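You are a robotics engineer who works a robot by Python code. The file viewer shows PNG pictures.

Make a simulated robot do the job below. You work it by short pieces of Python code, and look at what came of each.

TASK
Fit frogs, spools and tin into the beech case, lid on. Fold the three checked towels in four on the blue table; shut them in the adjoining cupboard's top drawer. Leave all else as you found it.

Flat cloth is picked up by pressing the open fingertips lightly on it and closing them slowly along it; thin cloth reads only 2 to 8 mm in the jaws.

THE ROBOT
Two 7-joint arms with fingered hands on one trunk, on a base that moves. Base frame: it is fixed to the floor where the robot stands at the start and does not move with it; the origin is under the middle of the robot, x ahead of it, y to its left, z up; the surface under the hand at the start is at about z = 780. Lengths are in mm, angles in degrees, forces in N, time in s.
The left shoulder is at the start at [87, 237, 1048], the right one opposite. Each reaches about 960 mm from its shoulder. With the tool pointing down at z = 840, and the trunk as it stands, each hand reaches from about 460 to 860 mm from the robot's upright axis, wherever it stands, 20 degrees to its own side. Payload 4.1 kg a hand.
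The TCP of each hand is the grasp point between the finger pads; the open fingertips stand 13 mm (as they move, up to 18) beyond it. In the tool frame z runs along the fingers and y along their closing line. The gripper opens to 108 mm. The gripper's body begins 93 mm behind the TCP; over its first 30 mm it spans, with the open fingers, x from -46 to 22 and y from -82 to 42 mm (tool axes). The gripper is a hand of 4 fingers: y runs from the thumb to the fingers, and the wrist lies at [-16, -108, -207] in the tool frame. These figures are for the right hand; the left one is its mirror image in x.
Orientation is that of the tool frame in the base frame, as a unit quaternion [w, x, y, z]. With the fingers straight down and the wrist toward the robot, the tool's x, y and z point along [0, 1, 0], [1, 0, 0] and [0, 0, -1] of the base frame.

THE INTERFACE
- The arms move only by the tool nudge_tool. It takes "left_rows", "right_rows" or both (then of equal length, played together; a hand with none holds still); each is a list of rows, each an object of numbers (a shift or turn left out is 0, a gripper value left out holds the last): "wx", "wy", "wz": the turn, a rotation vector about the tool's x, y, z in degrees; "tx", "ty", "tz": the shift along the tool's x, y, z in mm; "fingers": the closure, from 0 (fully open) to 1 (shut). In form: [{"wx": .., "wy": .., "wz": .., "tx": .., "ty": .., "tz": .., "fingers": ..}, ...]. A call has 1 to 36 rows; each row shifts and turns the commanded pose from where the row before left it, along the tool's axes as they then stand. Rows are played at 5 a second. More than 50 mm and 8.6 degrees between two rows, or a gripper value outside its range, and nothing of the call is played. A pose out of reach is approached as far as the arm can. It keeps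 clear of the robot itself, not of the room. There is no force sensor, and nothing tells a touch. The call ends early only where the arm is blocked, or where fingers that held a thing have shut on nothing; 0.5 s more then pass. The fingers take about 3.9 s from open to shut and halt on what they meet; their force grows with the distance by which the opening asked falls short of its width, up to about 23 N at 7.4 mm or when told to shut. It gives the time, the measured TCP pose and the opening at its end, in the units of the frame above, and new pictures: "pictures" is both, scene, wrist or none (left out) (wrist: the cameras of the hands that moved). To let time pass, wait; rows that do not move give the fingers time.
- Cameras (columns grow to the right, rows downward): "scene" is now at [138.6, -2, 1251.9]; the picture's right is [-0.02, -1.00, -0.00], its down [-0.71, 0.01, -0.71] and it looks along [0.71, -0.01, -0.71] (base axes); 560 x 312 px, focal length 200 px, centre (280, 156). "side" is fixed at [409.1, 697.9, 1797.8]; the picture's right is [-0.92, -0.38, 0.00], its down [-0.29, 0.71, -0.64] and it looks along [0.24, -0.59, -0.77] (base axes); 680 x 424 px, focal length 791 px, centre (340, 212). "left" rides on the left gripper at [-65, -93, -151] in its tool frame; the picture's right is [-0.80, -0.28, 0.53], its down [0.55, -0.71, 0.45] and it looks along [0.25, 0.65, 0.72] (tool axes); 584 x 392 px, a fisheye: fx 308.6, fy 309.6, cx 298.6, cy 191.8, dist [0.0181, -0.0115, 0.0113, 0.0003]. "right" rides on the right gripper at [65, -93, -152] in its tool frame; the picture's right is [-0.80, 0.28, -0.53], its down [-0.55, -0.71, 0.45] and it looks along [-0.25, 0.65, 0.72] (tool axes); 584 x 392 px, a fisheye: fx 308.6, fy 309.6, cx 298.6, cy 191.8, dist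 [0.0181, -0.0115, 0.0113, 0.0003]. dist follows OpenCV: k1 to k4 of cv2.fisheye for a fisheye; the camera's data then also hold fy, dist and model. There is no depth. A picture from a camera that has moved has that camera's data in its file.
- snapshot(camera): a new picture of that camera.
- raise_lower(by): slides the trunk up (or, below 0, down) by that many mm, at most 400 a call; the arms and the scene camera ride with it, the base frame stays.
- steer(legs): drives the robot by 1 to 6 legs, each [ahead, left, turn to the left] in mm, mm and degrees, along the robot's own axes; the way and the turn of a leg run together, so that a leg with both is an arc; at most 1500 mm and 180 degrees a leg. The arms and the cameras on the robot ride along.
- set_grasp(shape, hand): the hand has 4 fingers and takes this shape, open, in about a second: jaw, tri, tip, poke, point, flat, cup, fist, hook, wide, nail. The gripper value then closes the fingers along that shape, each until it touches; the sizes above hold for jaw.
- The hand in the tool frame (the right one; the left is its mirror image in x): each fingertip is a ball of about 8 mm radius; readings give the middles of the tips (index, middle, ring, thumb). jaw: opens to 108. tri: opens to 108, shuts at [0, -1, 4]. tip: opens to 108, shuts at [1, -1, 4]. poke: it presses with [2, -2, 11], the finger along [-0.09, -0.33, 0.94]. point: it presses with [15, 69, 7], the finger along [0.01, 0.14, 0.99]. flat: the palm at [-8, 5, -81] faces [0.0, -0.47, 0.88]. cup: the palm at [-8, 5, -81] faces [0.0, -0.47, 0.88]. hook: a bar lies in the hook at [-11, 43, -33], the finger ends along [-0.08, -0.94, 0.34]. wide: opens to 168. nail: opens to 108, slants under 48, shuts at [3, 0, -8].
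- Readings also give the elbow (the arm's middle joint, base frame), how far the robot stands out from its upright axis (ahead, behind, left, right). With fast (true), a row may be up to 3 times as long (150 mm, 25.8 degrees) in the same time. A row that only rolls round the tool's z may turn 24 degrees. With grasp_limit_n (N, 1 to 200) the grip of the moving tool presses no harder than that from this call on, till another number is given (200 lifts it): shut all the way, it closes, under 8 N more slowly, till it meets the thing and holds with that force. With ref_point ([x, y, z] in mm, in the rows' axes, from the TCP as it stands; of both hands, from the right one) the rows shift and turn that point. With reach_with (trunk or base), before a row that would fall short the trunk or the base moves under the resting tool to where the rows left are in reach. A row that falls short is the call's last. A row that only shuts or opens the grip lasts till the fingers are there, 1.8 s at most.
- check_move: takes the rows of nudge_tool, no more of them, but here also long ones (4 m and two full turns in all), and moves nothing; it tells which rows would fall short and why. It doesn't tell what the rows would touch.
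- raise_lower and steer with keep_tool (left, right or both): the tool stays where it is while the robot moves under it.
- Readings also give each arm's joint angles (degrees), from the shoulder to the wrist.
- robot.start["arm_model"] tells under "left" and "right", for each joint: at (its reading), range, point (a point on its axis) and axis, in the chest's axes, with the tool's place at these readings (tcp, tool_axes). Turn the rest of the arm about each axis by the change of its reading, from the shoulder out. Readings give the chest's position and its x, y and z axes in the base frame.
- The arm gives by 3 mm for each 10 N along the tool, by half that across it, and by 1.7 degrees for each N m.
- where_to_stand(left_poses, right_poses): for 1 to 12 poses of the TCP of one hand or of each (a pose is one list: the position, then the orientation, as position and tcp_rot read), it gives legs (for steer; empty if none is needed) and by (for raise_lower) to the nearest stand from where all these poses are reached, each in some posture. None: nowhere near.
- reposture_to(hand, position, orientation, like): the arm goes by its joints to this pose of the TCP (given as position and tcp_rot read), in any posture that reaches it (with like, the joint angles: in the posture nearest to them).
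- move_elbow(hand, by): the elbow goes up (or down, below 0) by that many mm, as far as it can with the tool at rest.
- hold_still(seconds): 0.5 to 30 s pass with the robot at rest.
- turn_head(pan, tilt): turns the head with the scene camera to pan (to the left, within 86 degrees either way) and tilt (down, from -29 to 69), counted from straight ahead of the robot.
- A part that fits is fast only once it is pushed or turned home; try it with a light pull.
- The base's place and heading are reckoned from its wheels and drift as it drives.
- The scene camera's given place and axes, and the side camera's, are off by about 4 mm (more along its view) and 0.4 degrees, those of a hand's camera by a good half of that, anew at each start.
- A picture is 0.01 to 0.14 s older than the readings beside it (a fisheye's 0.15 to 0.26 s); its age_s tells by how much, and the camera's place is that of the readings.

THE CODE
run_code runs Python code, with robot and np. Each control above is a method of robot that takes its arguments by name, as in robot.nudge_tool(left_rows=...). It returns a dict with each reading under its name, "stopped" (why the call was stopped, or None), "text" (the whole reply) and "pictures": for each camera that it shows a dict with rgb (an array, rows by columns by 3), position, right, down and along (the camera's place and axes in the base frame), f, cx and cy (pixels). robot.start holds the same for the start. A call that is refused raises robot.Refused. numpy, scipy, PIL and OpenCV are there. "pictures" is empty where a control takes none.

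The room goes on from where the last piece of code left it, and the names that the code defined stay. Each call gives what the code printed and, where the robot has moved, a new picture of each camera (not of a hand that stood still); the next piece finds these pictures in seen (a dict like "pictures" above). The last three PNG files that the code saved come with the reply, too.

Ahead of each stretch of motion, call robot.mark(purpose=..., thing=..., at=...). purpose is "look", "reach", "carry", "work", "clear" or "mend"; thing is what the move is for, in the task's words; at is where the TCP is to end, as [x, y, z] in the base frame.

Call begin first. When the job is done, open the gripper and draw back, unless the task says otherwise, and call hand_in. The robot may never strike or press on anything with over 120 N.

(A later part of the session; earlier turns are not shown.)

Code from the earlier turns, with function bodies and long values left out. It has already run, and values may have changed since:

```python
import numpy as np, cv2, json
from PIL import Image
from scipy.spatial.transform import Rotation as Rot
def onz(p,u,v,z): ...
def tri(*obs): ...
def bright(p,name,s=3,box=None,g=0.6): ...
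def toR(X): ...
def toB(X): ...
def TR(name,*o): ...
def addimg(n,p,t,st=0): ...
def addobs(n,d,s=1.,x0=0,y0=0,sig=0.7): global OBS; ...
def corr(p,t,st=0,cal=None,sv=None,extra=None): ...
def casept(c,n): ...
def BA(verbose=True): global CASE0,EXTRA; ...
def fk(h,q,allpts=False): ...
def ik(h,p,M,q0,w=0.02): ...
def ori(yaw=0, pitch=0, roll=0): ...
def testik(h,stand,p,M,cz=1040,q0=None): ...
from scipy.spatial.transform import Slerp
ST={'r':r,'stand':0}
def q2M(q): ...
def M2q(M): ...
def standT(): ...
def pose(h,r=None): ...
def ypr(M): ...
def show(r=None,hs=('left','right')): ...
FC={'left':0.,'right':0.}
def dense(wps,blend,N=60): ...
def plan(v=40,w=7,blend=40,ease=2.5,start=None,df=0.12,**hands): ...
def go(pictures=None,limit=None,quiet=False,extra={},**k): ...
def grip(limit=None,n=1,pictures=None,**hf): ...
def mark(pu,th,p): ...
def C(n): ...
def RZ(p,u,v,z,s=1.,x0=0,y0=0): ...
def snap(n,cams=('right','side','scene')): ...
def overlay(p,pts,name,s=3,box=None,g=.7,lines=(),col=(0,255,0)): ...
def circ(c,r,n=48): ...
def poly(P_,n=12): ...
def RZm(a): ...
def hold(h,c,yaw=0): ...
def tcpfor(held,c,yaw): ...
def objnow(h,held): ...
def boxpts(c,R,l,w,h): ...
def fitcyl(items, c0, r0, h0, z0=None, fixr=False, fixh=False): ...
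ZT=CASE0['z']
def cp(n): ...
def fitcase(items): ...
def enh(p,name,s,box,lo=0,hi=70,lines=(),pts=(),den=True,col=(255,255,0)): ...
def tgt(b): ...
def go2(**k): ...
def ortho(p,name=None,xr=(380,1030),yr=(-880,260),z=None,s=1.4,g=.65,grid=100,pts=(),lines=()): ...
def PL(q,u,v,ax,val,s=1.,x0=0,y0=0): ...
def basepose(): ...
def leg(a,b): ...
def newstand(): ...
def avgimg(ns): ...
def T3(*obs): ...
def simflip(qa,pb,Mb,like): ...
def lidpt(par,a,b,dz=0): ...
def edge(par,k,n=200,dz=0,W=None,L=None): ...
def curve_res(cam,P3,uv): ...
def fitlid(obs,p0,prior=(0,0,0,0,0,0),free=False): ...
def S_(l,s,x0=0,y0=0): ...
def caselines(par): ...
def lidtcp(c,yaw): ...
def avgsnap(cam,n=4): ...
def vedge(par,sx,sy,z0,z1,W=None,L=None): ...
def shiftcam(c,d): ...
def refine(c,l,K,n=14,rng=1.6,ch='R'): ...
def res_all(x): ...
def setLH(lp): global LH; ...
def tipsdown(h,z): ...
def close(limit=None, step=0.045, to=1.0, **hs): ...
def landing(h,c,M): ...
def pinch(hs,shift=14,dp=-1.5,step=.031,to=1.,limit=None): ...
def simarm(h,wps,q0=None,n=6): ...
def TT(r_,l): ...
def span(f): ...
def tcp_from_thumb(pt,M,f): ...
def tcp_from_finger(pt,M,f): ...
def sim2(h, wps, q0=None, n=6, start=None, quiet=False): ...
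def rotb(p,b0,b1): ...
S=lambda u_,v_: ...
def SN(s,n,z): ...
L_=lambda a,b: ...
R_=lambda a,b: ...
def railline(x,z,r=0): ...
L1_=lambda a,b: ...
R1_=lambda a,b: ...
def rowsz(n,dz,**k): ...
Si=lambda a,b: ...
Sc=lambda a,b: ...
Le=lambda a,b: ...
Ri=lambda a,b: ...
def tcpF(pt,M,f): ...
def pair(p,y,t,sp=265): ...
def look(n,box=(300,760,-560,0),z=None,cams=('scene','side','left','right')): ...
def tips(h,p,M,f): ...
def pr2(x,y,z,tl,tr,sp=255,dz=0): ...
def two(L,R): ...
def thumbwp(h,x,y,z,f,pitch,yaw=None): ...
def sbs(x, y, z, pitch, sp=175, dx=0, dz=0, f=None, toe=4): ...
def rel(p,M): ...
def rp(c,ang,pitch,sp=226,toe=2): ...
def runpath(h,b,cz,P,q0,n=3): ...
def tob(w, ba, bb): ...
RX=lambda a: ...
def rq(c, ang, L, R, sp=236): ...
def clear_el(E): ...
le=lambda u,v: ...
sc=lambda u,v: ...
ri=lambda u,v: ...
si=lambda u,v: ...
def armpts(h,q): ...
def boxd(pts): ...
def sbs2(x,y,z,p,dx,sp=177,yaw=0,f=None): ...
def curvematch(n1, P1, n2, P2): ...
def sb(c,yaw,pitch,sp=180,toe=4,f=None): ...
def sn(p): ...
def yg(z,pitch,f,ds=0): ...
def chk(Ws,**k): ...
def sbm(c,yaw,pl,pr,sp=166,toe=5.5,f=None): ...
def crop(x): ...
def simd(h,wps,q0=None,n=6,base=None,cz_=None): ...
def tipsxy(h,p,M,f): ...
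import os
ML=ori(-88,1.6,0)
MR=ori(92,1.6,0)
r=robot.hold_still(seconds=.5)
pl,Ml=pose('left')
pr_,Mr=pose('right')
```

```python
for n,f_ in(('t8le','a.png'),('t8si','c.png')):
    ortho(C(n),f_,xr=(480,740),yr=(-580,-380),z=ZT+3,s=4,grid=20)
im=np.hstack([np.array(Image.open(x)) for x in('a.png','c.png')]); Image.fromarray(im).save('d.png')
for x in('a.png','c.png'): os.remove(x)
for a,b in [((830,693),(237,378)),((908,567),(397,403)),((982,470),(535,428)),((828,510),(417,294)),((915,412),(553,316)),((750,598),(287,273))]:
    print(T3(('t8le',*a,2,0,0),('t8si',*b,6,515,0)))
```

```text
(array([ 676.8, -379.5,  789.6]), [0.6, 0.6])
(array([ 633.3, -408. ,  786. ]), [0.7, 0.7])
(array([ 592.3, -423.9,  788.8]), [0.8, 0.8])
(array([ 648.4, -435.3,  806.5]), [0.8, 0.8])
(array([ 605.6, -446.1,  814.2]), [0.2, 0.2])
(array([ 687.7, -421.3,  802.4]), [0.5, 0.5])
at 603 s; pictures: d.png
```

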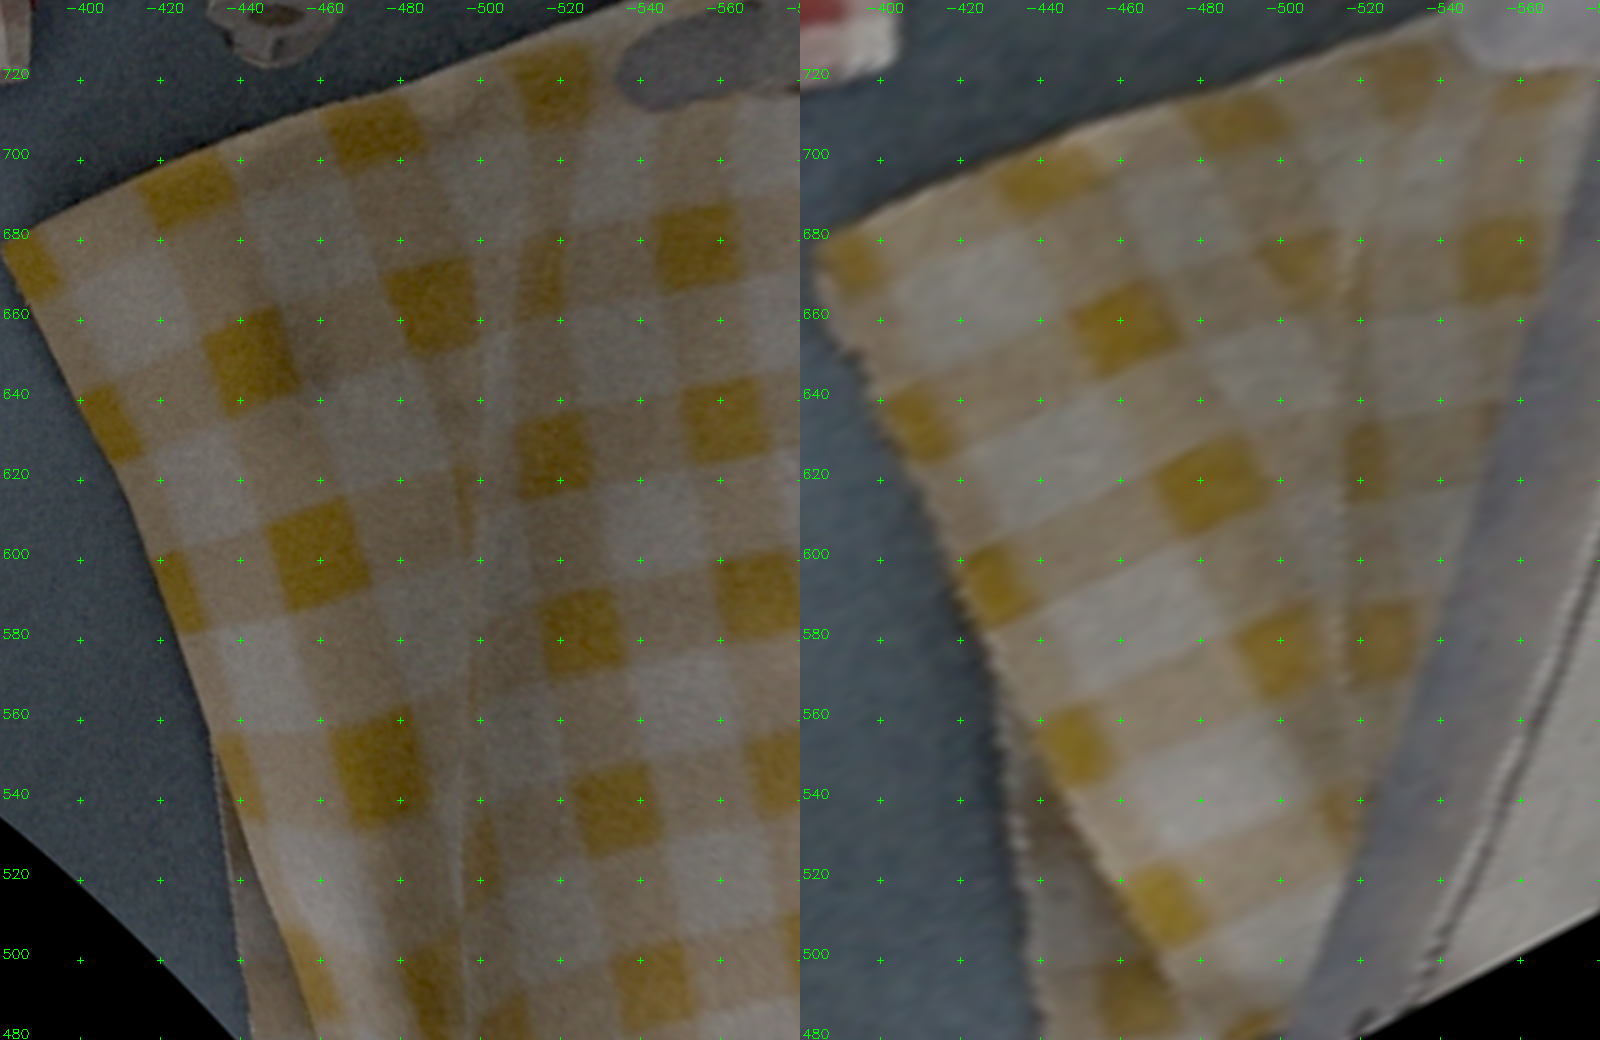

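```python
def shelfd(pts):
    S=np.vstack([np.linspace(pts[2],pts[3],6),np.linspace(pts[3],pts[4],4),np.linspace(pts[4],pts[5],8),np.linspace(pts[5],pts[6],3)])
    d=np.sqrt(np.maximum(S[:,1]+600,0)**2+np.maximum(1405-S[:,2],0)**2); d2=np.sqrt(np.maximum(720-S[:,0],0)**2+np.maximum(1405-S[:,2],0)**2); return min(d.min(),d2.min())
def simx(h,wps,q0=None,n=6,start=None):
    # wps: (base,cz,p,M)
    q=np.array(ST['r'][h+'_joint angles']) if q0 is None else np.array(q0,float)
    if start is None: p0,M0=pose(h); b0=np.array(basepose()); c0=ST['r']['chest position'][2]
    else: b0,c0,p0,M0=start; b0=np.array(b0,float); p0=np.array(p0,float)
    for b1,c1,p1,M1 in wps:
        sl=Slerp([0,1],Rot.from_matrix([M0,M1])); b1=np.array(b1,float); em=0; sd=bd=1e9; q6=[]
        for t in np.linspace(0,1,n+1)[1:]:
            q,e,pts=testik(h,b0+(b1-b0)*t,p0+(np.array(p1)-p0)*t,sl(t).as_matrix(),c0+(c1-c0)*t,q); em=max(em,e); sd=min(sd,shelfd(pts)); bd=min(bd,boxd(pts)); q6.append(q[5])
        print(h,np.round(p1),'q',q.round(),'e',round(em,1),'el',pts[3].round(),'shelf',round(sd),'box',round(bd),'q6',np.round([min(q6),max(q6)]))
        p0,M0,b0,c0=np.array(p1,float),M1,b1,c1
    return q
b=np.array(basepose()); c=1146
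for B,cc in ((b,1146),(np.array((-60,-90,-4.)),1146),(np.array((-100,-60,0.)),1146),(np.array((-60,-90,-4.)),1050)):
  for pt in (5,30):
    print(B,cc,pt)
    simx('right',[(b,c,(452,-440,950),ori(90,min(pt,15),0)),(B,cc,(450,-330,1050),ori(90,pt,0)),(B,cc,(440,-230,1170),ori(90,pt,0)),(B,cc,(397,-120,1245),ori(90,pt,0))])
```

```text
[  -5.3 -182.8  -20.5] 1146 5
right [ 452 -440  950] q [ 108.   56. -127.  103.   -9.   42.   76.] e 0.0 el [ 216. -714. 1314.] shelf 91 box 321 q6 [38. 42.]
right [ 450 -330 1050] q [ 120.   50. -123.  108.   -4.   39.   89.] e 0.0 el [ 230. -655. 1383.] shelf 22 box 400 q6 [39. 41.]
right [ 440 -230 1170] q [ 134.   43. -117.  103.    3.   44.  100.] e 0.0 el [ 220. -583. 1451.] shelf 0 box 484 q6 [40. 44.]
right [ 397 -120 1245] q [ 145.   36. -112.   99.   10.   44.  111.] e 0.0 el [ 201. -504. 1497.] shelf 29 box 574 q6 [44. 44.]
[  -5.3 -182.8  -20.5] 1146 30
right [ 452 -440  950] q [ 100.   60. -121.  102.   -4.   46.   69.] e 0.0 el [ 203. -740. 1276.] shelf 129 box 316 q6 [39. 46.]
right [ 450 -330 1050] q [  99.   58. -108.  110.    8.   41.   71.] e 0.0 el [ 215. -731. 1276.] shelf 127 box 359 q6 [41. 46.]
right [ 440 -230 1170] q [ 113.   52. -103.  112.   14.   35.   83.] e 0.0 el [ 234. -678. 1351.] shelf 54 box 389 q6 [35. 40.]
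right [ 397 -120 1245] q [123.  44. -96. 113.  21.  26.  92.] e 0.0 el [ 246. -611. 1406.] shelf 0 box 476 q6 [26. 33.]
[-60. -90.  -4.] 1146 5
right [ 452 -440  950] q [ 108.   56. -127.  103.   -9.   42.   76.] e 0.0 el [ 216. -714. 1314.] shelf 91 box 321 q6 [38. 42.]
right [ 450 -330 1050] q [ 121.   76. -135.  105.  -12.   50.   86.] e 0.0 el [ 190. -612. 1360.] shelf 45 box 398 q6 [43. 50.]
right [ 440 -230 1170] q [ 134.   68. -131.  105.   -7.   52.  101.] e 0.0 el [ 193. -559. 1424.] shelf 17 box 466 q6 [50. 52.]
right [ 397 -120 1245] q [ 143.   59. -126.  105.   -1.   49.  112.] e 0.0 el [ 188. -495. 1476.] shelf 50 box 550 q6 [49. 51.]
[-60. -90.  -4.] 1146 30
right [ 452 -440  950] q [ 100.   60. -121.  102.   -4.   46.   69.] e 0.0 el [ 203. -740. 1276.] shelf 129 box 316 q6 [39. 46.]
right [ 450 -330 1050] q [  98.   83. -118.  105.    5.   55.   68.] e 0.0 el [ 173. -659. 1281.] shelf 124 box 357 q6 [47. 55.]
right [ 440 -230 1170] q [ 112.   79. -114.  111.    7.   47.   84.] e 0.0 el [ 187. -629. 1335.] shelf 70 box 380 q6 [47. 53.]
right [ 397 -120 1245] q [ 123.   72. -110.  117.   12.   35.   95.] e 0.0 el [ 205. -585. 1385.] shelf 25 box 455 q6 [35. 45.]
[-100.  -60.    0.] 1146 5
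right [ 452 -440  950] q [ 108.   56. -127.  103.   -9.   42.   76.] e 0.0 el [ 216. -714. 1314.] shelf 91 box 321 q6 [38. 42.]
right [ 450 -330 1050] q [ 119.   80. -137.   98.  -12.   56.   84.] e 0.0 el [ 171. -582. 1348.] shelf 59 box 397 q6 [44. 56.]
right [ 440 -230 1170] q [ 132.   73. -133.   99.   -9.   58.   99.] e 0.0 el [ 174. -535. 1408.] shelf 47 box 456 q6 [56. 58.]
right [ 397 -120 1245] q [ 142.   64. -129.  101.   -4.   54.  111.] e 0.0 el [ 170. -480. 1459.] shelf 72 box 535 q6 [54. 57.]
[-100.  -60.    0.] 1146 30
right [ 452 -440  950] q [ 100.   60. -121.  102.   -4.   46.   69.] e 0.0 el [ 203. -740. 1276.] shelf 129 box 316 q6 [39. 46.]
right [ 450 -330 1050] q [  97.   86. -120.   97.    6.   62.   67.] e 0.0 el [ 157. -621. 1278.] shelf 127 box 356 q6 [49. 62.]
right [ 440 -230 1170] q [ 111.   83. -116.  104.    6.   54.   84.] e 0.0 el [ 165. -597. 1326.] shelf 79 box 375 q6 [54. 61.]
right [ 397 -120 1245] q [ 122.   77. -112.  112.    8.   42.   96.] e 0.0 el [ 178. -561. 1372.] shelf 51 box 444 q6 [42. 52.]
[-60. -90.  -4.] 1050 5
right [ 452 -440  950] q [ 108.   56. -127.  103.   -9.   42.   76.] e 0.0 el [ 216. -714. 1314.] shelf 91 box 321 q6 [38. 42.]
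right [ 450 -330 1050] q [ 130.   77. -135.  100.  -11.   60.   93.] e 0.0 el [ 167. -603. 1296.] shelf 86 box 395 q6 [44. 60.]
right [ 440 -230 1170] q [ 141.   67. -130.   95.   -5.   64.  106.] e 0.0 el [ 175. -542. 1355.] shelf 75 box 422 q6 [61. 64.]
right [ 397 -120 1245] q [ 149.   57. -125.   93.    2.   63.  117.] e 0.0 el [ 168. -476. 1401.] shelf 79 box 484 q6 [63. 64.]
[-60. -90.  -4.] 1050 30
right [ 452 -440  950] q [ 100.   60. -121.  102.   -4.   46.   69.] e 0.0 el [ 203. -740. 1276.] shelf 129 box 316 q6 [39. 46.]
right [ 450 -330 1050] q [ 109.   85. -118.  103.    4.   61.   79.] e 0.0 el [ 155. -654. 1220.] shelf 134 box 327 q6 [48. 61.]
right [ 440 -230 1170] q [ 122.   79. -114.  104.    8.   55.   95.] e 0.0 el [ 175. -615. 1275.] shelf 130 box 338 q6 [55. 59.]
right [ 397 -120 1245] q [ 132.   71. -110.  107.   12.   45.  106.] e 0.0 el [ 186. -565. 1326.] shelf 86 box 402 q6 [45. 53.]
at 603 s; pictures: none, as the robot has not moved
```

```python
qR=np.array(ST['r']['right_joint angles']); qL=np.array(ST['r']['left_joint angles'])
for B in ((-25,-186,-4.),(-30,-130,-8.),(-40,-100,-12.)):
  for cc in (1050,980):
    B=np.array(B); print('--',B,cc)
    simx('right',[(b,c,(490,-455,1000),ori(90,22,0)),(B,cc,(470,-250,1000),ori(90,22,0)),(B,cc,(470,-190,1190),ori(90,28,0)),(B,cc,(397,-120,1245),ori(90,22,0)),(B,cc,(397,-385,1000),ori(90,5,0)),(B,cc,(397,-160,807),ori(90,18,0))])
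    simx('left',[(b,c,(640,-370,1010),ori(-70,5,0)),(B,cc,(600,-50,1000),ori(-50,5,0)),(B,cc,(652,-120,1245),ori(-90,15,0)),(B,cc,(652,-385,1000),ori(-90,15,0)),(B,cc,(652,-160,807),ori(-90,-18,0))])
```

```text
-722. 1287.] shelf 35 box 382 q6 [40. 46.]
right [ 397 -160  807] q [  89.   50. -112.  123.  -12.    1.   88.] e 0.0 el [ 372. -629. 1113.] shelf 125 box 287 q6 [ 1. 36.]
left [ 640 -370 1010] q [ 120.   49. -137.   98.   -4.    9.  127.] e 0.0 el [ 486.   16. 1377.] shelf 186 box 622 q6 [ 9. 26.]
left [ 600  -50 1000] q [ 134.   69. -144.  105.  -21.   21.  138.] e 0.0 el [ 289.  254. 1320.] shelf 206 box 653 q6 [ 9. 21.]
left [ 652 -120 1245] q [ 124.   52. -121.   50.    4.   81.  106.] e 0.0 el [ 369.  152. 1306.] shelf 52 box 812 q6 [30. 81.]
left [ 652 -385 1000] q [ 111.   28. -115.   62.    5.   43.  103.] e 0.0 el [ 441.   22. 1211.] shelf 59 box 669 q6 [43. 72.]
left [ 652 -160  807] q [ 110.   33. -138.   72.  -12.   43.  104.] e 0.0 el [ 442.   63. 1207.] shelf 255 box 672 q6 [43. 44.]
-- [ -25. -186.   -4.] 980
right [ 490 -455 1000] q [  99.   59. -117.   93.    2.   57.   68.] e 0.0 el [ 208. -737. 1273.] shelf 132 box 320 q6 [41. 57.]
right [ 470 -250 1000] q [ 120.   69. -117.  112.    5.   38.   92.] e 0.0 el [ 260. -673. 1209.] shelf 141 box 341 q6 [38. 53.]
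right [ 470 -190 1190] q [ 134.   63. -112.   97.   14.   49.  106.] e 0.0 el [ 247. -619. 1274.] shelf 124 box 352 q6 [40. 49.]
right [ 397 -120 1245] q [ 147.   56. -114.   95.   13.   49.  119.] e 0.0 el [ 212. -563. 1331.] shelf 83 box 411 q6 [48. 49.]
right [ 397 -385 1000] q [ 139.   84. -134.  116.  -17.   55.  106.] e 0.0 el [ 152. -719. 1231.] shelf 86 box 345 q6 [49. 55.]
right [ 397 -160  807] q [  99.   54. -112.  126.  -10.    5.   94.] e 0.0 el [ 357. -630. 1105.] shelf 176 box 281 q6 [ 5. 45.]
left [ 640 -370 1010] q [ 120.   49. -137.   98.   -4.    9.  127.] e 0.0 el [ 486.   16. 1377.] shelf 186 box 622 q6 [ 9. 26.]
left [ 600  -50 1000] q [ 140.   69. -144.  100.  -21.   31.  141.] e 0.0 el [ 267.  249. 1272.] shelf 210 box 653 q6 [10. 31.]
left [ 652 -120 1245] q [ 125.   42. -126.   27.   12.   96.  110.] e 0.0 el [ 386.   93. 1236.] shelf 52 box 779 q6 [39. 96.]
left [ 652 -385 1000] q [ 117.   28. -118.   57.    9.   50.  106.] e 0.0 el [ 425.    9. 1177.] shelf 59 box 667 q6 [50. 83.]
left [ 652 -160  807] q [ 117.   35. -140.   73.  -10.   49.  105.] e 0.0 el [ 424.   63. 1179.] shelf 256 box 672 q6 [49. 50.]
-- [ -30. -130.   -8.] 1050
right [ 490 -455 1000] q [  99.   59. -117.   93.    2.   57.   68.] e 0.0 el [ 208. -737. 1273.] shelf 132 box 320 q6 [41. 57.]
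right [ 470 -250 1000] q [ 111.   68. -117.  111.    4.   40.   83.] e 0.0 el [ 242. -645. 1240.] shelf 136 box 359 q6 [40. 54.]
right [ 470 -190 1190] q [ 126.   64. -111.  101.   12.   49.   97.] e 0.0 el [ 228. -603. 1310.] shelf 95 box 374 q6 [41. 49.]
right [ 397 -120 1245] q [ 140.   60. -112.  104.   11.   45.  110.] e 0.0 el [ 197. -558. 1371.] shelf 54 box 443 q6 [45. 48.]
right [ 397 -385 1000] q [ 128.   83. -133.  114.  -18.   53.   94.] e 0.0 el [ 135. -683. 1274.] shelf 51 box 369 q6 [46. 53.]
right [ 397 -160  807] q [  89.   54. -112.  122.  -10.    9.   82.] e 0.0 el [ 322. -617. 1116.] shelf 138 box 261 q6 [ 9. 45.]
left [ 640 -370 1010] q [ 120.   49. -137.   98.   -4.    9.  127.] e 0.0 el [ 486.   16. 1377.] shelf 186 box 622 q6 [ 9. 26.]
left [ 600  -50 1000] q [ 135.   68. -144.  106.  -28.   19.  149.] e 0.0 el [ 315.  276. 1328.] shelf 205 box 653 q6 [ 9. 19.]
left [ 652 -120 1245] q [ 124.   53. -117.   53.   -0.   76.  111.] e 0.0 el [ 386.  186. 1305.] shelf 52 box 812 q6 [28. 76.]
left [ 652 -385 1000] q [ 109.   26. -113.   56.    1.   43.  108.] e 0.0 el [ 453.   33. 1197.] shelf 59 box 669 q6 [43. 68.]
left [ 652 -160  807] q [ 109.   33. -136.   70.  -15.   43.  111.] e 0.0 el [ 457.   85. 1198.] shelf 256 box 672 q6 [43. 44.]
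-- [ -30. -130.   -8.] 980
right [ 490 -455 1000] q [  99.   59. -117.   93.    2.   57.   68.] e 0.0 el [ 208. -737. 1273.] shelf 132 box 320 q6 [41. 57.]
right [ 470 -250 1000] q [ 118.   69. -117.  107.    4.   46.   89.] e 0.0 el [ 225. -637. 1202.] shelf 142 box 326 q6 [46. 55.]
right [ 470 -190 1190] q [ 131.   63. -112.   92.   13.   56.  103.] e 0.0 el [ 219. -584. 1265.] shelf 138 box 337 q6 [48. 56.]
right [ 397 -120 1245] q [ 144.   58. -112.   94.   12.   55.  116.] e 0.0 el [ 186. -538. 1320.] shelf 106 box 397 q6 [54. 55.]
right [ 397 -385 1000] q [ 134.   83. -130.  109.  -17.   62.  100.] e 0.0 el [ 122. -677. 1221.] shelf 104 box 334 q6 [55. 62.]
right [ 397 -160  807] q [  98.   57. -112.  124.   -8.   13.   87.] e 0.0 el [ 307. -617. 1105.] shelf 188 box 252 q6 [13. 53.]
left [ 640 -370 1010] q [ 120.   49. -137.   98.   -4.    9.  127.] e 0.0 el [ 486.   16. 1377.] shelf 186 box 622 q6 [ 9. 26.]
left [ 600  -50 1000] q [ 142.   68. -144.  102.  -25.   28.  150.] e 0.0 el [ 290.  275. 1280.] shelf 209 box 653 q6 [10. 28.]
left [ 652 -120 1245] q [ 126.   45. -122.   32.    7.   90.  113.] e 0.0 el [ 392.  132. 1244.] shelf 52 box 812 q6 [36. 90.]
left [ 652 -385 1000] q [ 115.   26. -116.   51.    6.   50.  111.] e 0.0 el [ 437.   21. 1162.] shelf 59 box 669 q6 [50. 79.]
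left [ 652 -160  807] q [ 115.   35. -137.   70.  -13.   49.  112.] e 0.0 el [ 439.   86. 1171.] shelf 256 box 672 q6 [49. 50.]
-- [ -40. -100.  -12.] 1050
right [ 490 -455 1000] q [  99.   59. -117.   93.    2.   57.   68.] e 0.0 el [ 208. -737. 1273.] shelf 132 box 320 q6 [41. 57.]
right [ 470 -250 1000] q [ 110.   64. -116.  104.    5.   46.   81.] e 0.0 el [ 219. -618. 1236.] shelf 138 box 350 q6 [46. 55.]
right [ 470 -190 1190] q [ 124.   61. -111.   95.   13.   54.   95.] e 0.0 el [ 207. -575. 1306.] shelf 102 box 365 q6 [47. 54.]
right [ 397 -120 1245] q [ 138.   58. -111.  100.   12.   50.  107.] e 0.0 el [ 174. -536. 1365.] shelf 75 box 437 q6 [50. 53.]
right [ 397 -385 1000] q [ 124.   78. -130.  108.  -16.   57.   89.] e 0.0 el [ 118. -653. 1274.] shelf 65 box 367 q6 [51. 57.]
right [ 397 -160  807] q [  90.   52. -112.  117.   -7.   15.   78.] e 0.0 el [ 285. -601. 1119.] shelf 141 box 245 q6 [15. 49.]
left [ 640 -370 1010] q [ 120.   49. -137.   98.   -4.    9.  127.] e 0.0 el [ 486.   16. 1377.] shelf 186 box 622 q6 [ 9. 26.]
left [ 600  -50 1000] q [ 135.   69. -144.  105.  -34.   19.  158.] e 0.0 el [ 328.  289. 1326.] shelf 204 box 653 q6 [ 8. 19.]
left [ 652 -120 1245] q [ 123.   55. -115.   53.   -4.   75.  114.] e 0.0 el [ 396.  200. 1301.] shelf 52 box 812 q6 [28. 75.]
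left [ 652 -385 1000] q [ 107.   27. -112.   53.   -2.   44.  111.] e 0.0 el [ 458.   37. 1187.] shelf 59 box 669 q6 [44. 67.]
left [ 652 -160  807] q [ 107.   35. -134.   68.  -19.   44.  115.] e 0.0 el [ 464.   97. 1191.] shelf 256 box 672 q6 [44. 44.]
-- [ -40. -100.  -12.] 980
right [ 490 -455 1000] q [  99.   59. -117.   93.    2.   57.   68.] e 0.0 el [ 208. -737. 1273.] shelf 132 box 320 q6 [41. 57.]
right [ 470 -250 1000] q [ 117.   65. -116.  101.    5.   52.   87.] e 0.0 el [ 204. -609. 1199.] shelf 143 box 318 q6 [52. 56.]
right [ 470 -190 1190] q [ 129.   59. -111.   87.   14.   61.  101.] e 0.0 el [ 200. -555. 1261.] shelf 150 box 331 q6 [53. 61.]
right [ 397 -120 1245] q [ 142.   56. -111.   90.   13.   59.  112.] e 0.0 el [ 165. -514. 1315.] shelf 125 box 392 q6 [59. 61.]
right [ 397 -385 1000] q [ 130.   78. -128.  103.  -14.   65.   95.] e 0.0 el [ 106. -645. 1223.] shelf 118 box 335 q6 [60. 65.]
right [ 397 -160  807] q [  99.   56. -112.  120.   -6.   19.   84.] e 0.0 el [ 270. -601. 1105.] shelf 188 box 234 q6 [19. 57.]
left [ 640 -370 1010] q [ 120.   49. -137.   98.   -4.    9.  127.] e 0.0 el [ 486.   16. 1377.] shelf 186 box 622 q6 [ 9. 26.]
left [ 600  -50 1000] q [ 142.   69. -144.  101.  -31.   29.  157.] e 0.0 el [ 304.  289. 1278.] shelf 208 box 653 q6 [10. 29.]
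left [ 652 -120 1245] q [ 126.   47. -121.   33.    3.   88.  116.] e 0.0 el [ 398.  146. 1243.] shelf 52 box 812 q6 [36. 88.]
left [ 652 -385 1000] q [ 113.   26. -116.   48.    3.   50.  113.] e 0.0 el [ 443.   25. 1152.] shelf 59 box 669 q6 [50. 78.]
left [ 652 -160  807] q [ 114.   37. -135.   69.  -16.   49.  115.] e 0.0 el [ 447.   98. 1165.] shelf 256 box 672 q6 [49. 50.]
at 603 s; pictures: none, as the robot has not moved
```

```python
mark('carry','yellow checked towel',(480,-230,1170))
go2(left=[((690,-415,930),ori(-82,3,0),.45),((650,-360,1000),ori(-65,5,0),.3)],right=[((468,-465,900),ori(91,10,0)),((490,-455,1000),ori(90,22,0))],v=24,blend=30)
B6=np.array((-40,-100,-12.))
r=robot.steer(legs=[leg(basepose(),B6)]);ST['r']=r;newstand()
r=robot.raise_lower(by=-130,keep_tool='both');ST['r']=r
show(); print(basepose())
look('u0')
bright(C('u0sc'),'a.png',2); bright(C('u0si'),'b.png',3,(400,0,680,230)); bright(C('u0le'),'c.png',2)
```

```text
left [ 649.5 -359.8  998.9] ypr [-65.2   5.1   0.2] w 77.1 q [ 122.3   48.8 -139.7  100.    -4.1    5.   130.8] elb [ 472.5   14.6 1384.9]
right [ 489.9 -455.6 1000.1] ypr [90.1 22.  -0. ] w 7.0 q [  99.6   59.6 -117.    93.5    1.9   56.8   67.7] elb [ 196.  -742.2 1275. ]
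t 606.2 stopped None chest [  -1.  -184.2 1146.7]
left [ 633.2 -176.  1000. ] ypr [-56.3   5.1   0.1] w 77.1 q [ 137.6   49.  -145.2   95.7   -0.9   19.4  135.9] elb [ 343.8  159.9 1329. ]
right [ 489.3 -294.5 1001.4] ypr [98.6 22.  -0. ] w 7.0 q [ 111.2   63.1 -116.    91.4    3.3   65.3   78. ] elb [ 212.9 -615.4 1209. ]
t 610.6 stopped None chest [ -34.7  -97.  1018.9]
[-39.6 -95.9 -12.2]
at 611 s; pictures: scene, right, left, side, a.png, b.png, c.png
```

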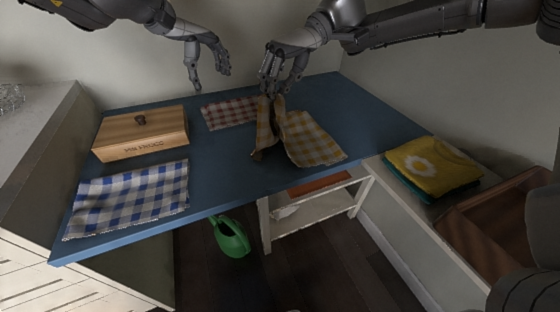

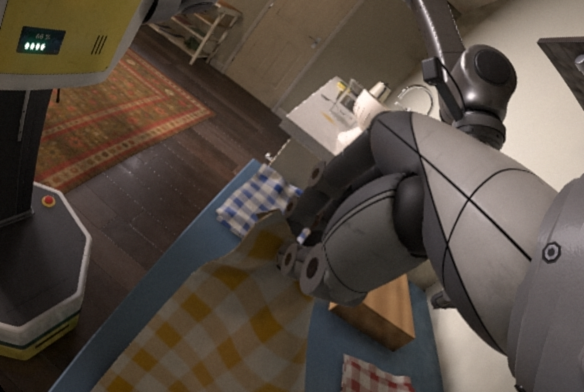

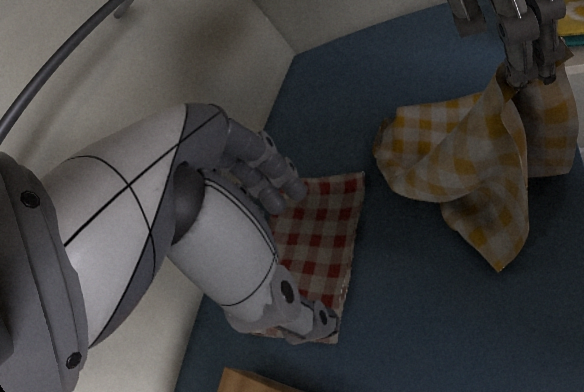

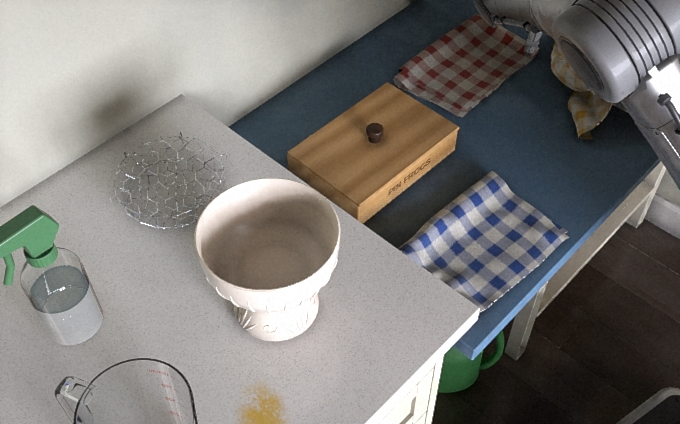

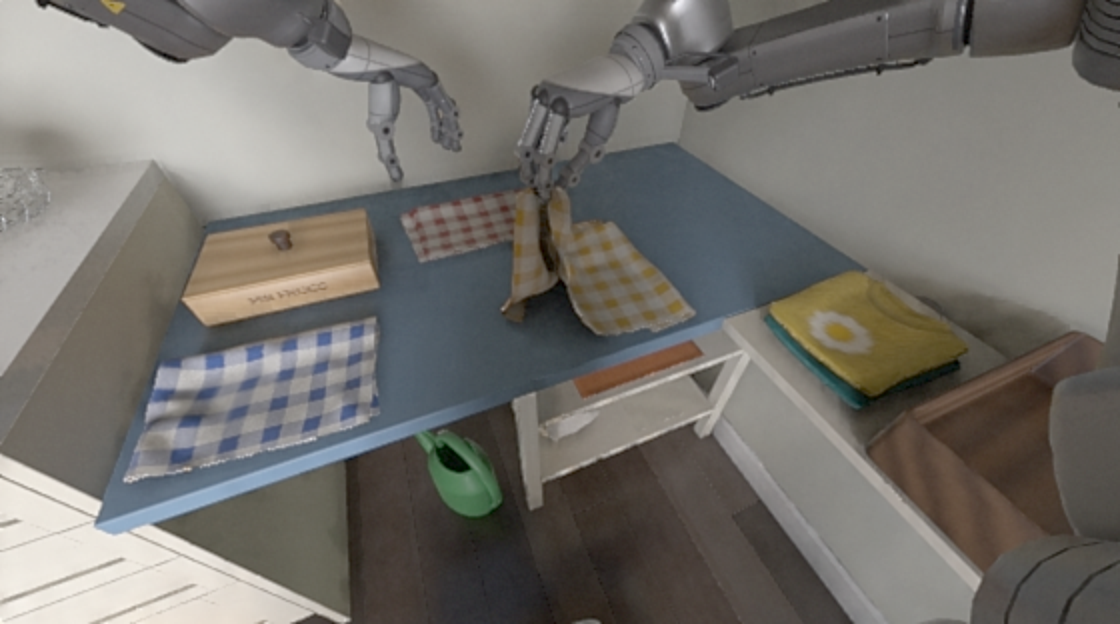

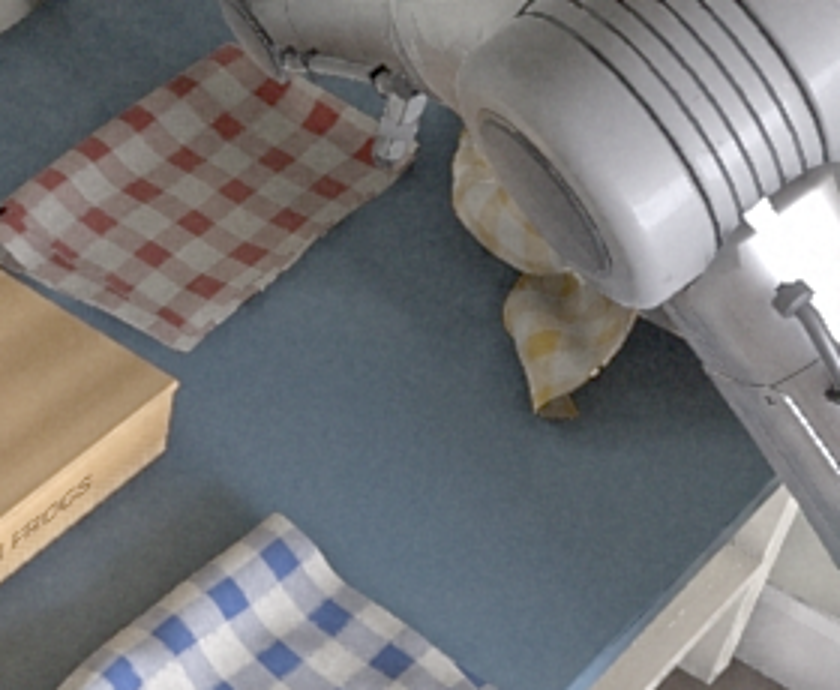

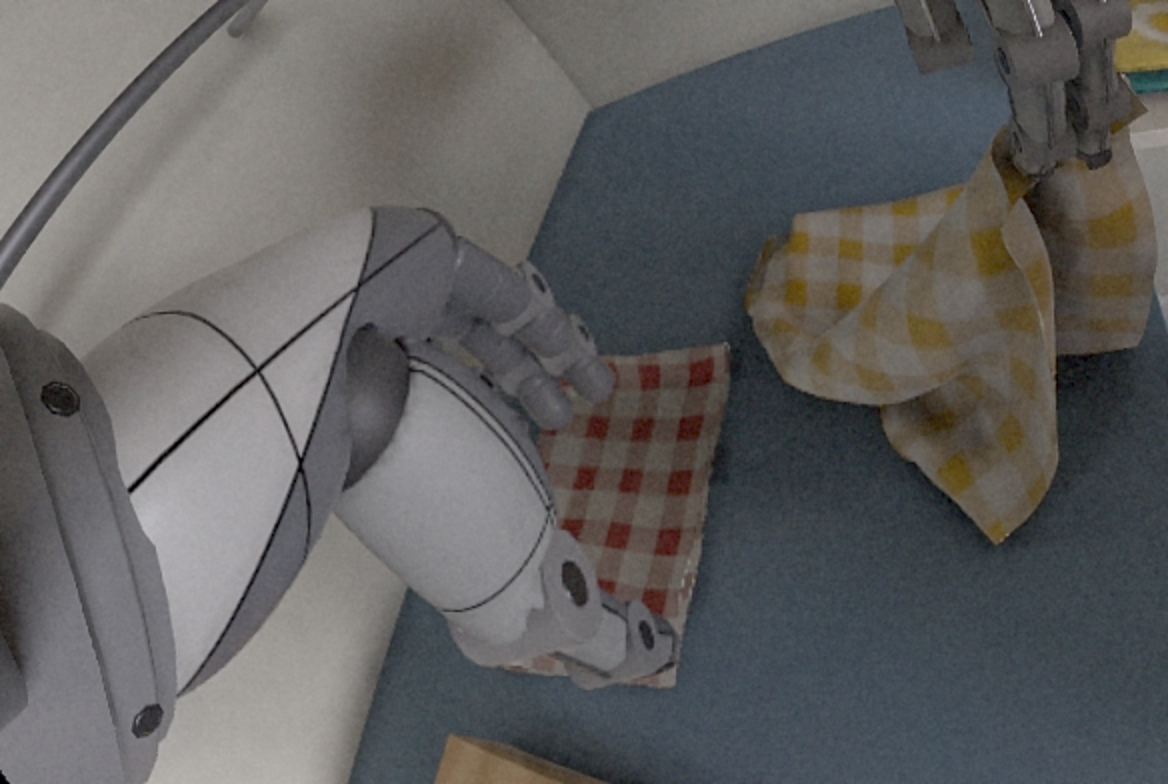

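```python
b=np.array(basepose()); c=ST['r']['chest position'][2]
print(ori(0,0,60).round(2))
simx('right',[(b,c,(480,-240,1175),ori(92,27,0))])
for rl in (25,-25): simx('left',[(b,c,(590,-40,1000),ori(-35,5,rl))])
```

```text
[[ 0.   1.   0. ]
 [ 0.5  0.   0.9]
 [ 0.9  0.  -0.5]]
right [ 480 -240 1175] q [ 124.   62. -113.   87.   11.   66.   94.] e 0.0 el [ 200. -579. 1273.] shelf 134 box 343 q6 [66. 66.]
left [ 590  -40 1000] q [ 143.   64. -144.  100.  -50.   31.  169.] e 78.9 el [ 312.  258. 1332.] shelf 266 box 712 q6 [19. 31.]
left [ 590  -40 1000] q [ 133.   77. -144.  107.  -12.   22.  156.] e 0.0 el [ 315.  337. 1270.] shelf 258 box 738 q6 [19. 22.]
at 611 s; pictures: none, as the robot has not moved
```

```python
go2(left=[((590,-40,990),ori(-35,5,-25),.25)],right=[((480,-240,1175),ori(92,27,0))],v=22)
r=robot.hold_still(seconds=.6); ST['r']=r
look('u1')
bright(C('u1sc'),'a.png',4,(170,0,390,190)); bright(C('u1si'),'b.png',3,(400,0,680,230)); bright(C('u1le'),'c.png',2)
```

```text
left [588.9 -40.4 989.6] ypr [-35.3   5.4 -24.9] w 81.9 q [ 137.5   75.5 -149.2  110.    -4.    19.6  148.1] elb [ 297.4  325.  1280. ]
right [ 479.2 -239.2 1173.5] ypr [92.2 27.1 -0.2] w 7.0 q [ 124.4   63.4 -111.6   88.6   10.8   64.9   94.5] elb [ 184.5 -590.7 1270. ]
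t 614.1 stopped None chest [ -35.   -95.9 1017.5]
at 615 s; pictures: scene, right, left, side, a.png, b.png, c.png
```

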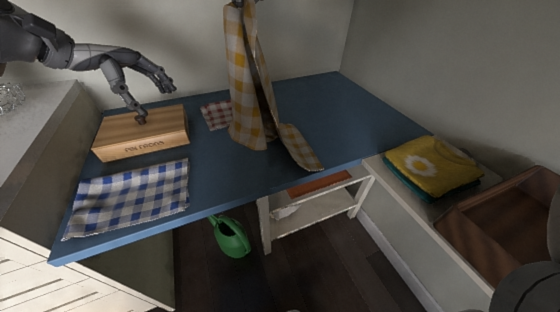

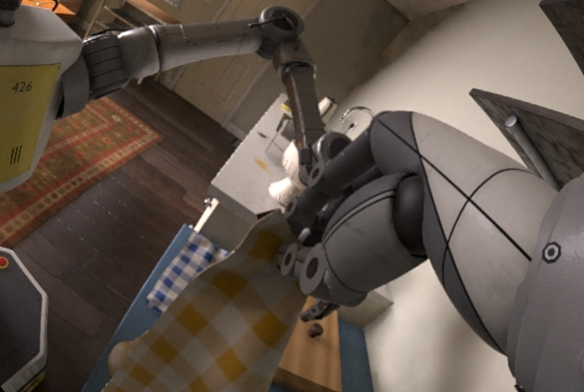

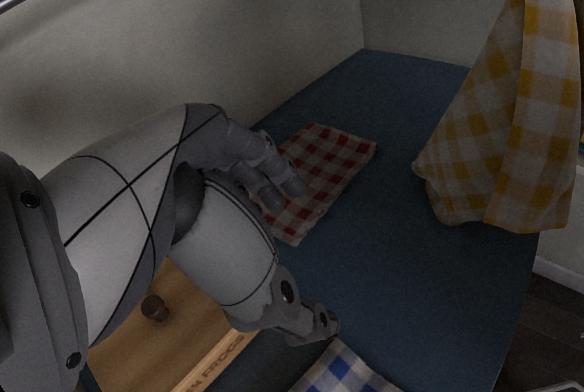

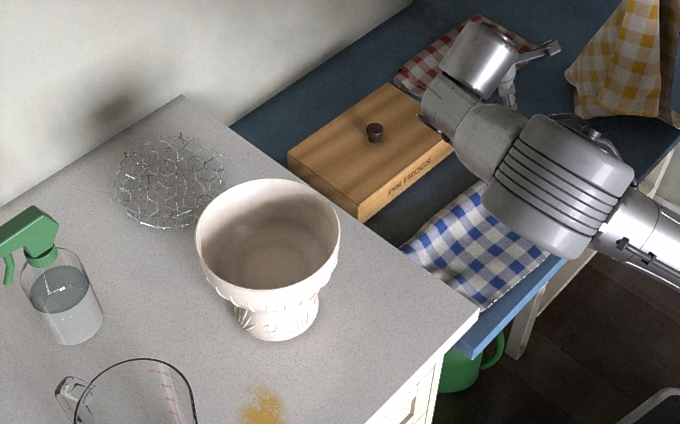

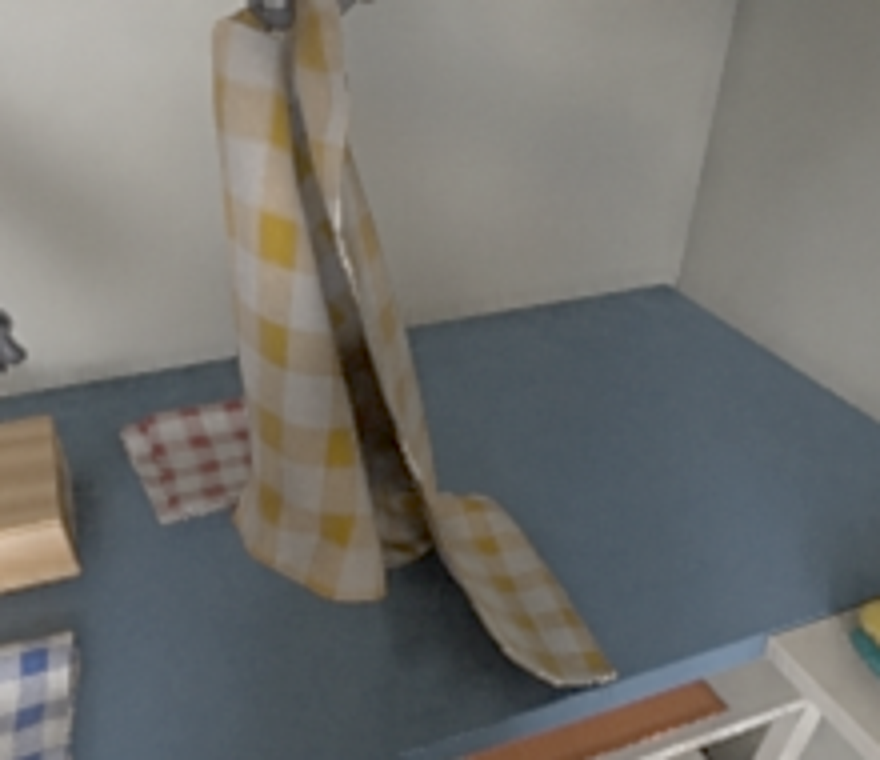

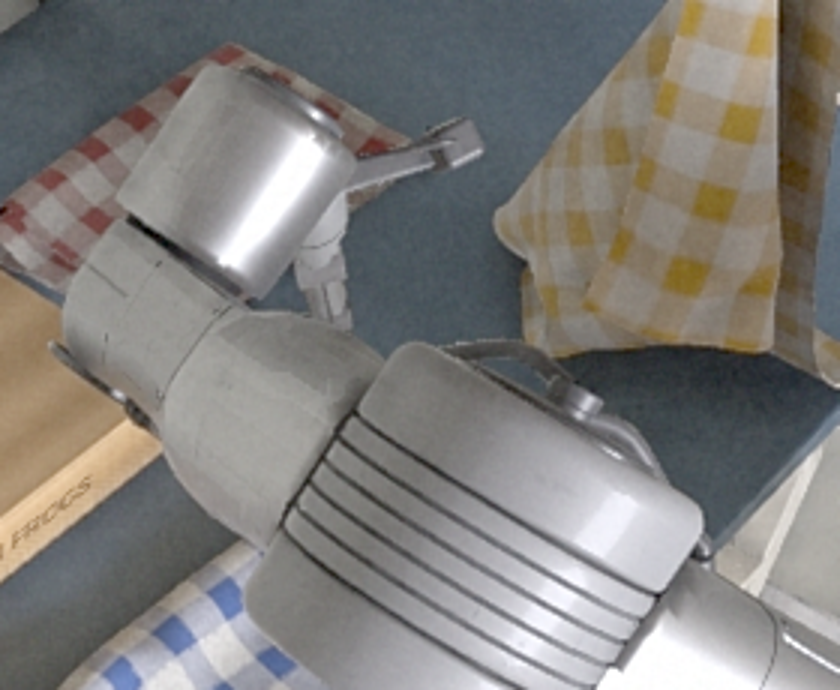

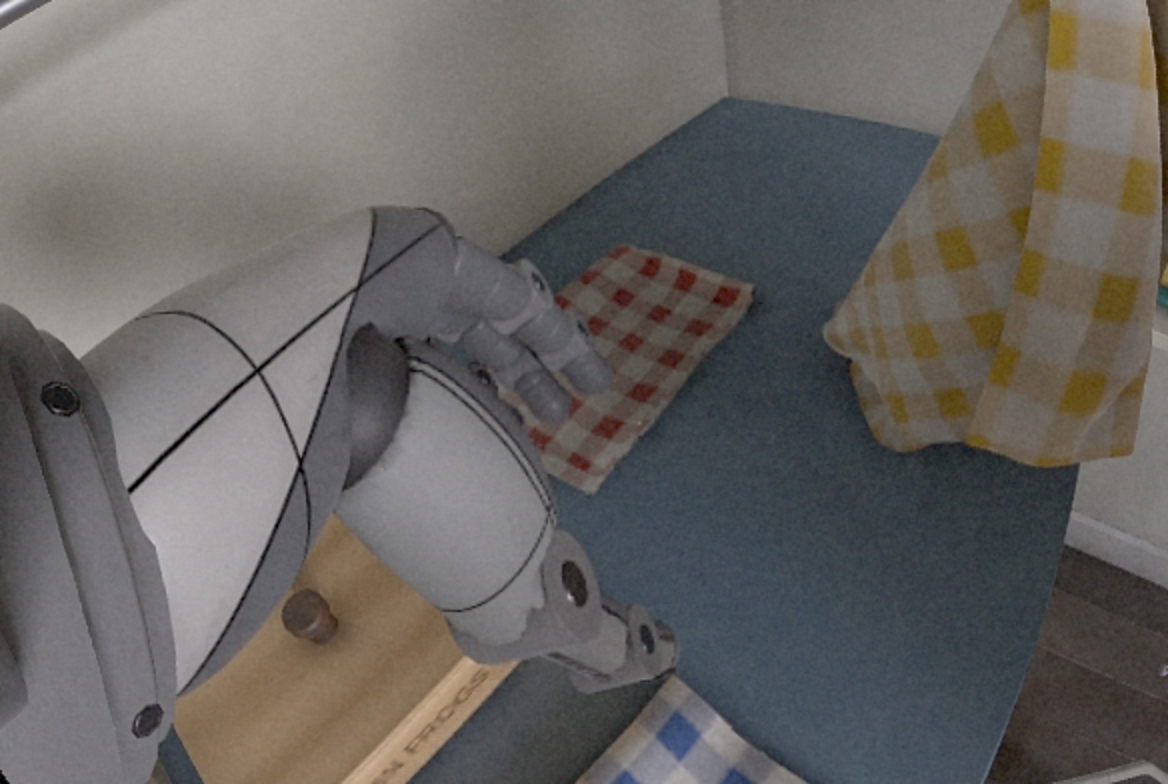

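```python
bright(C('u1le'),'a.png',5,(400,0,584,250),g=.5); bright(C('u1si'),'b.png',9,(560,0,680,130),g=.6); bright(C('u1sc'),'c.png',8,(205,0,305,165),g=.6)
for a,b in [((1050,165),(672,100)),((1030,272),(648,178)),((1003,370),(620,248)),((968,445),(585,305)),((1117,298),(712,200)),((1080,410),(685,275)),((1133,455),(772,350)),((1060,40),(688,20))]:
    print(T3(('u1le',*a,2,0,0),('u1si',*b,3,400,0)))
```

```text
(array([ 499. , -202.3, 1053.2]), [0.9, 0.9])
(array([ 496.3, -197.5, 1009. ]), [1.7, 1.7])
(array([ 495.2, -188.8,  966.3]), [0.4, 0.4])
(array([ 498.2, -172.3,  934.4]), [0.5, 0.5])
(array([ 460.5, -196.5, 1013.5]), [0.4, 0.4])
(array([ 457.7, -186.1,  968.1]), [2.8, 2.8])
(array([ 412. , -224.2,  920. ]), [1.2, 1.2])
(array([ 503.3, -200.9, 1099.1]), [0.5, 0.5])
at 615 s; pictures: a.png, b.png, c.png
```

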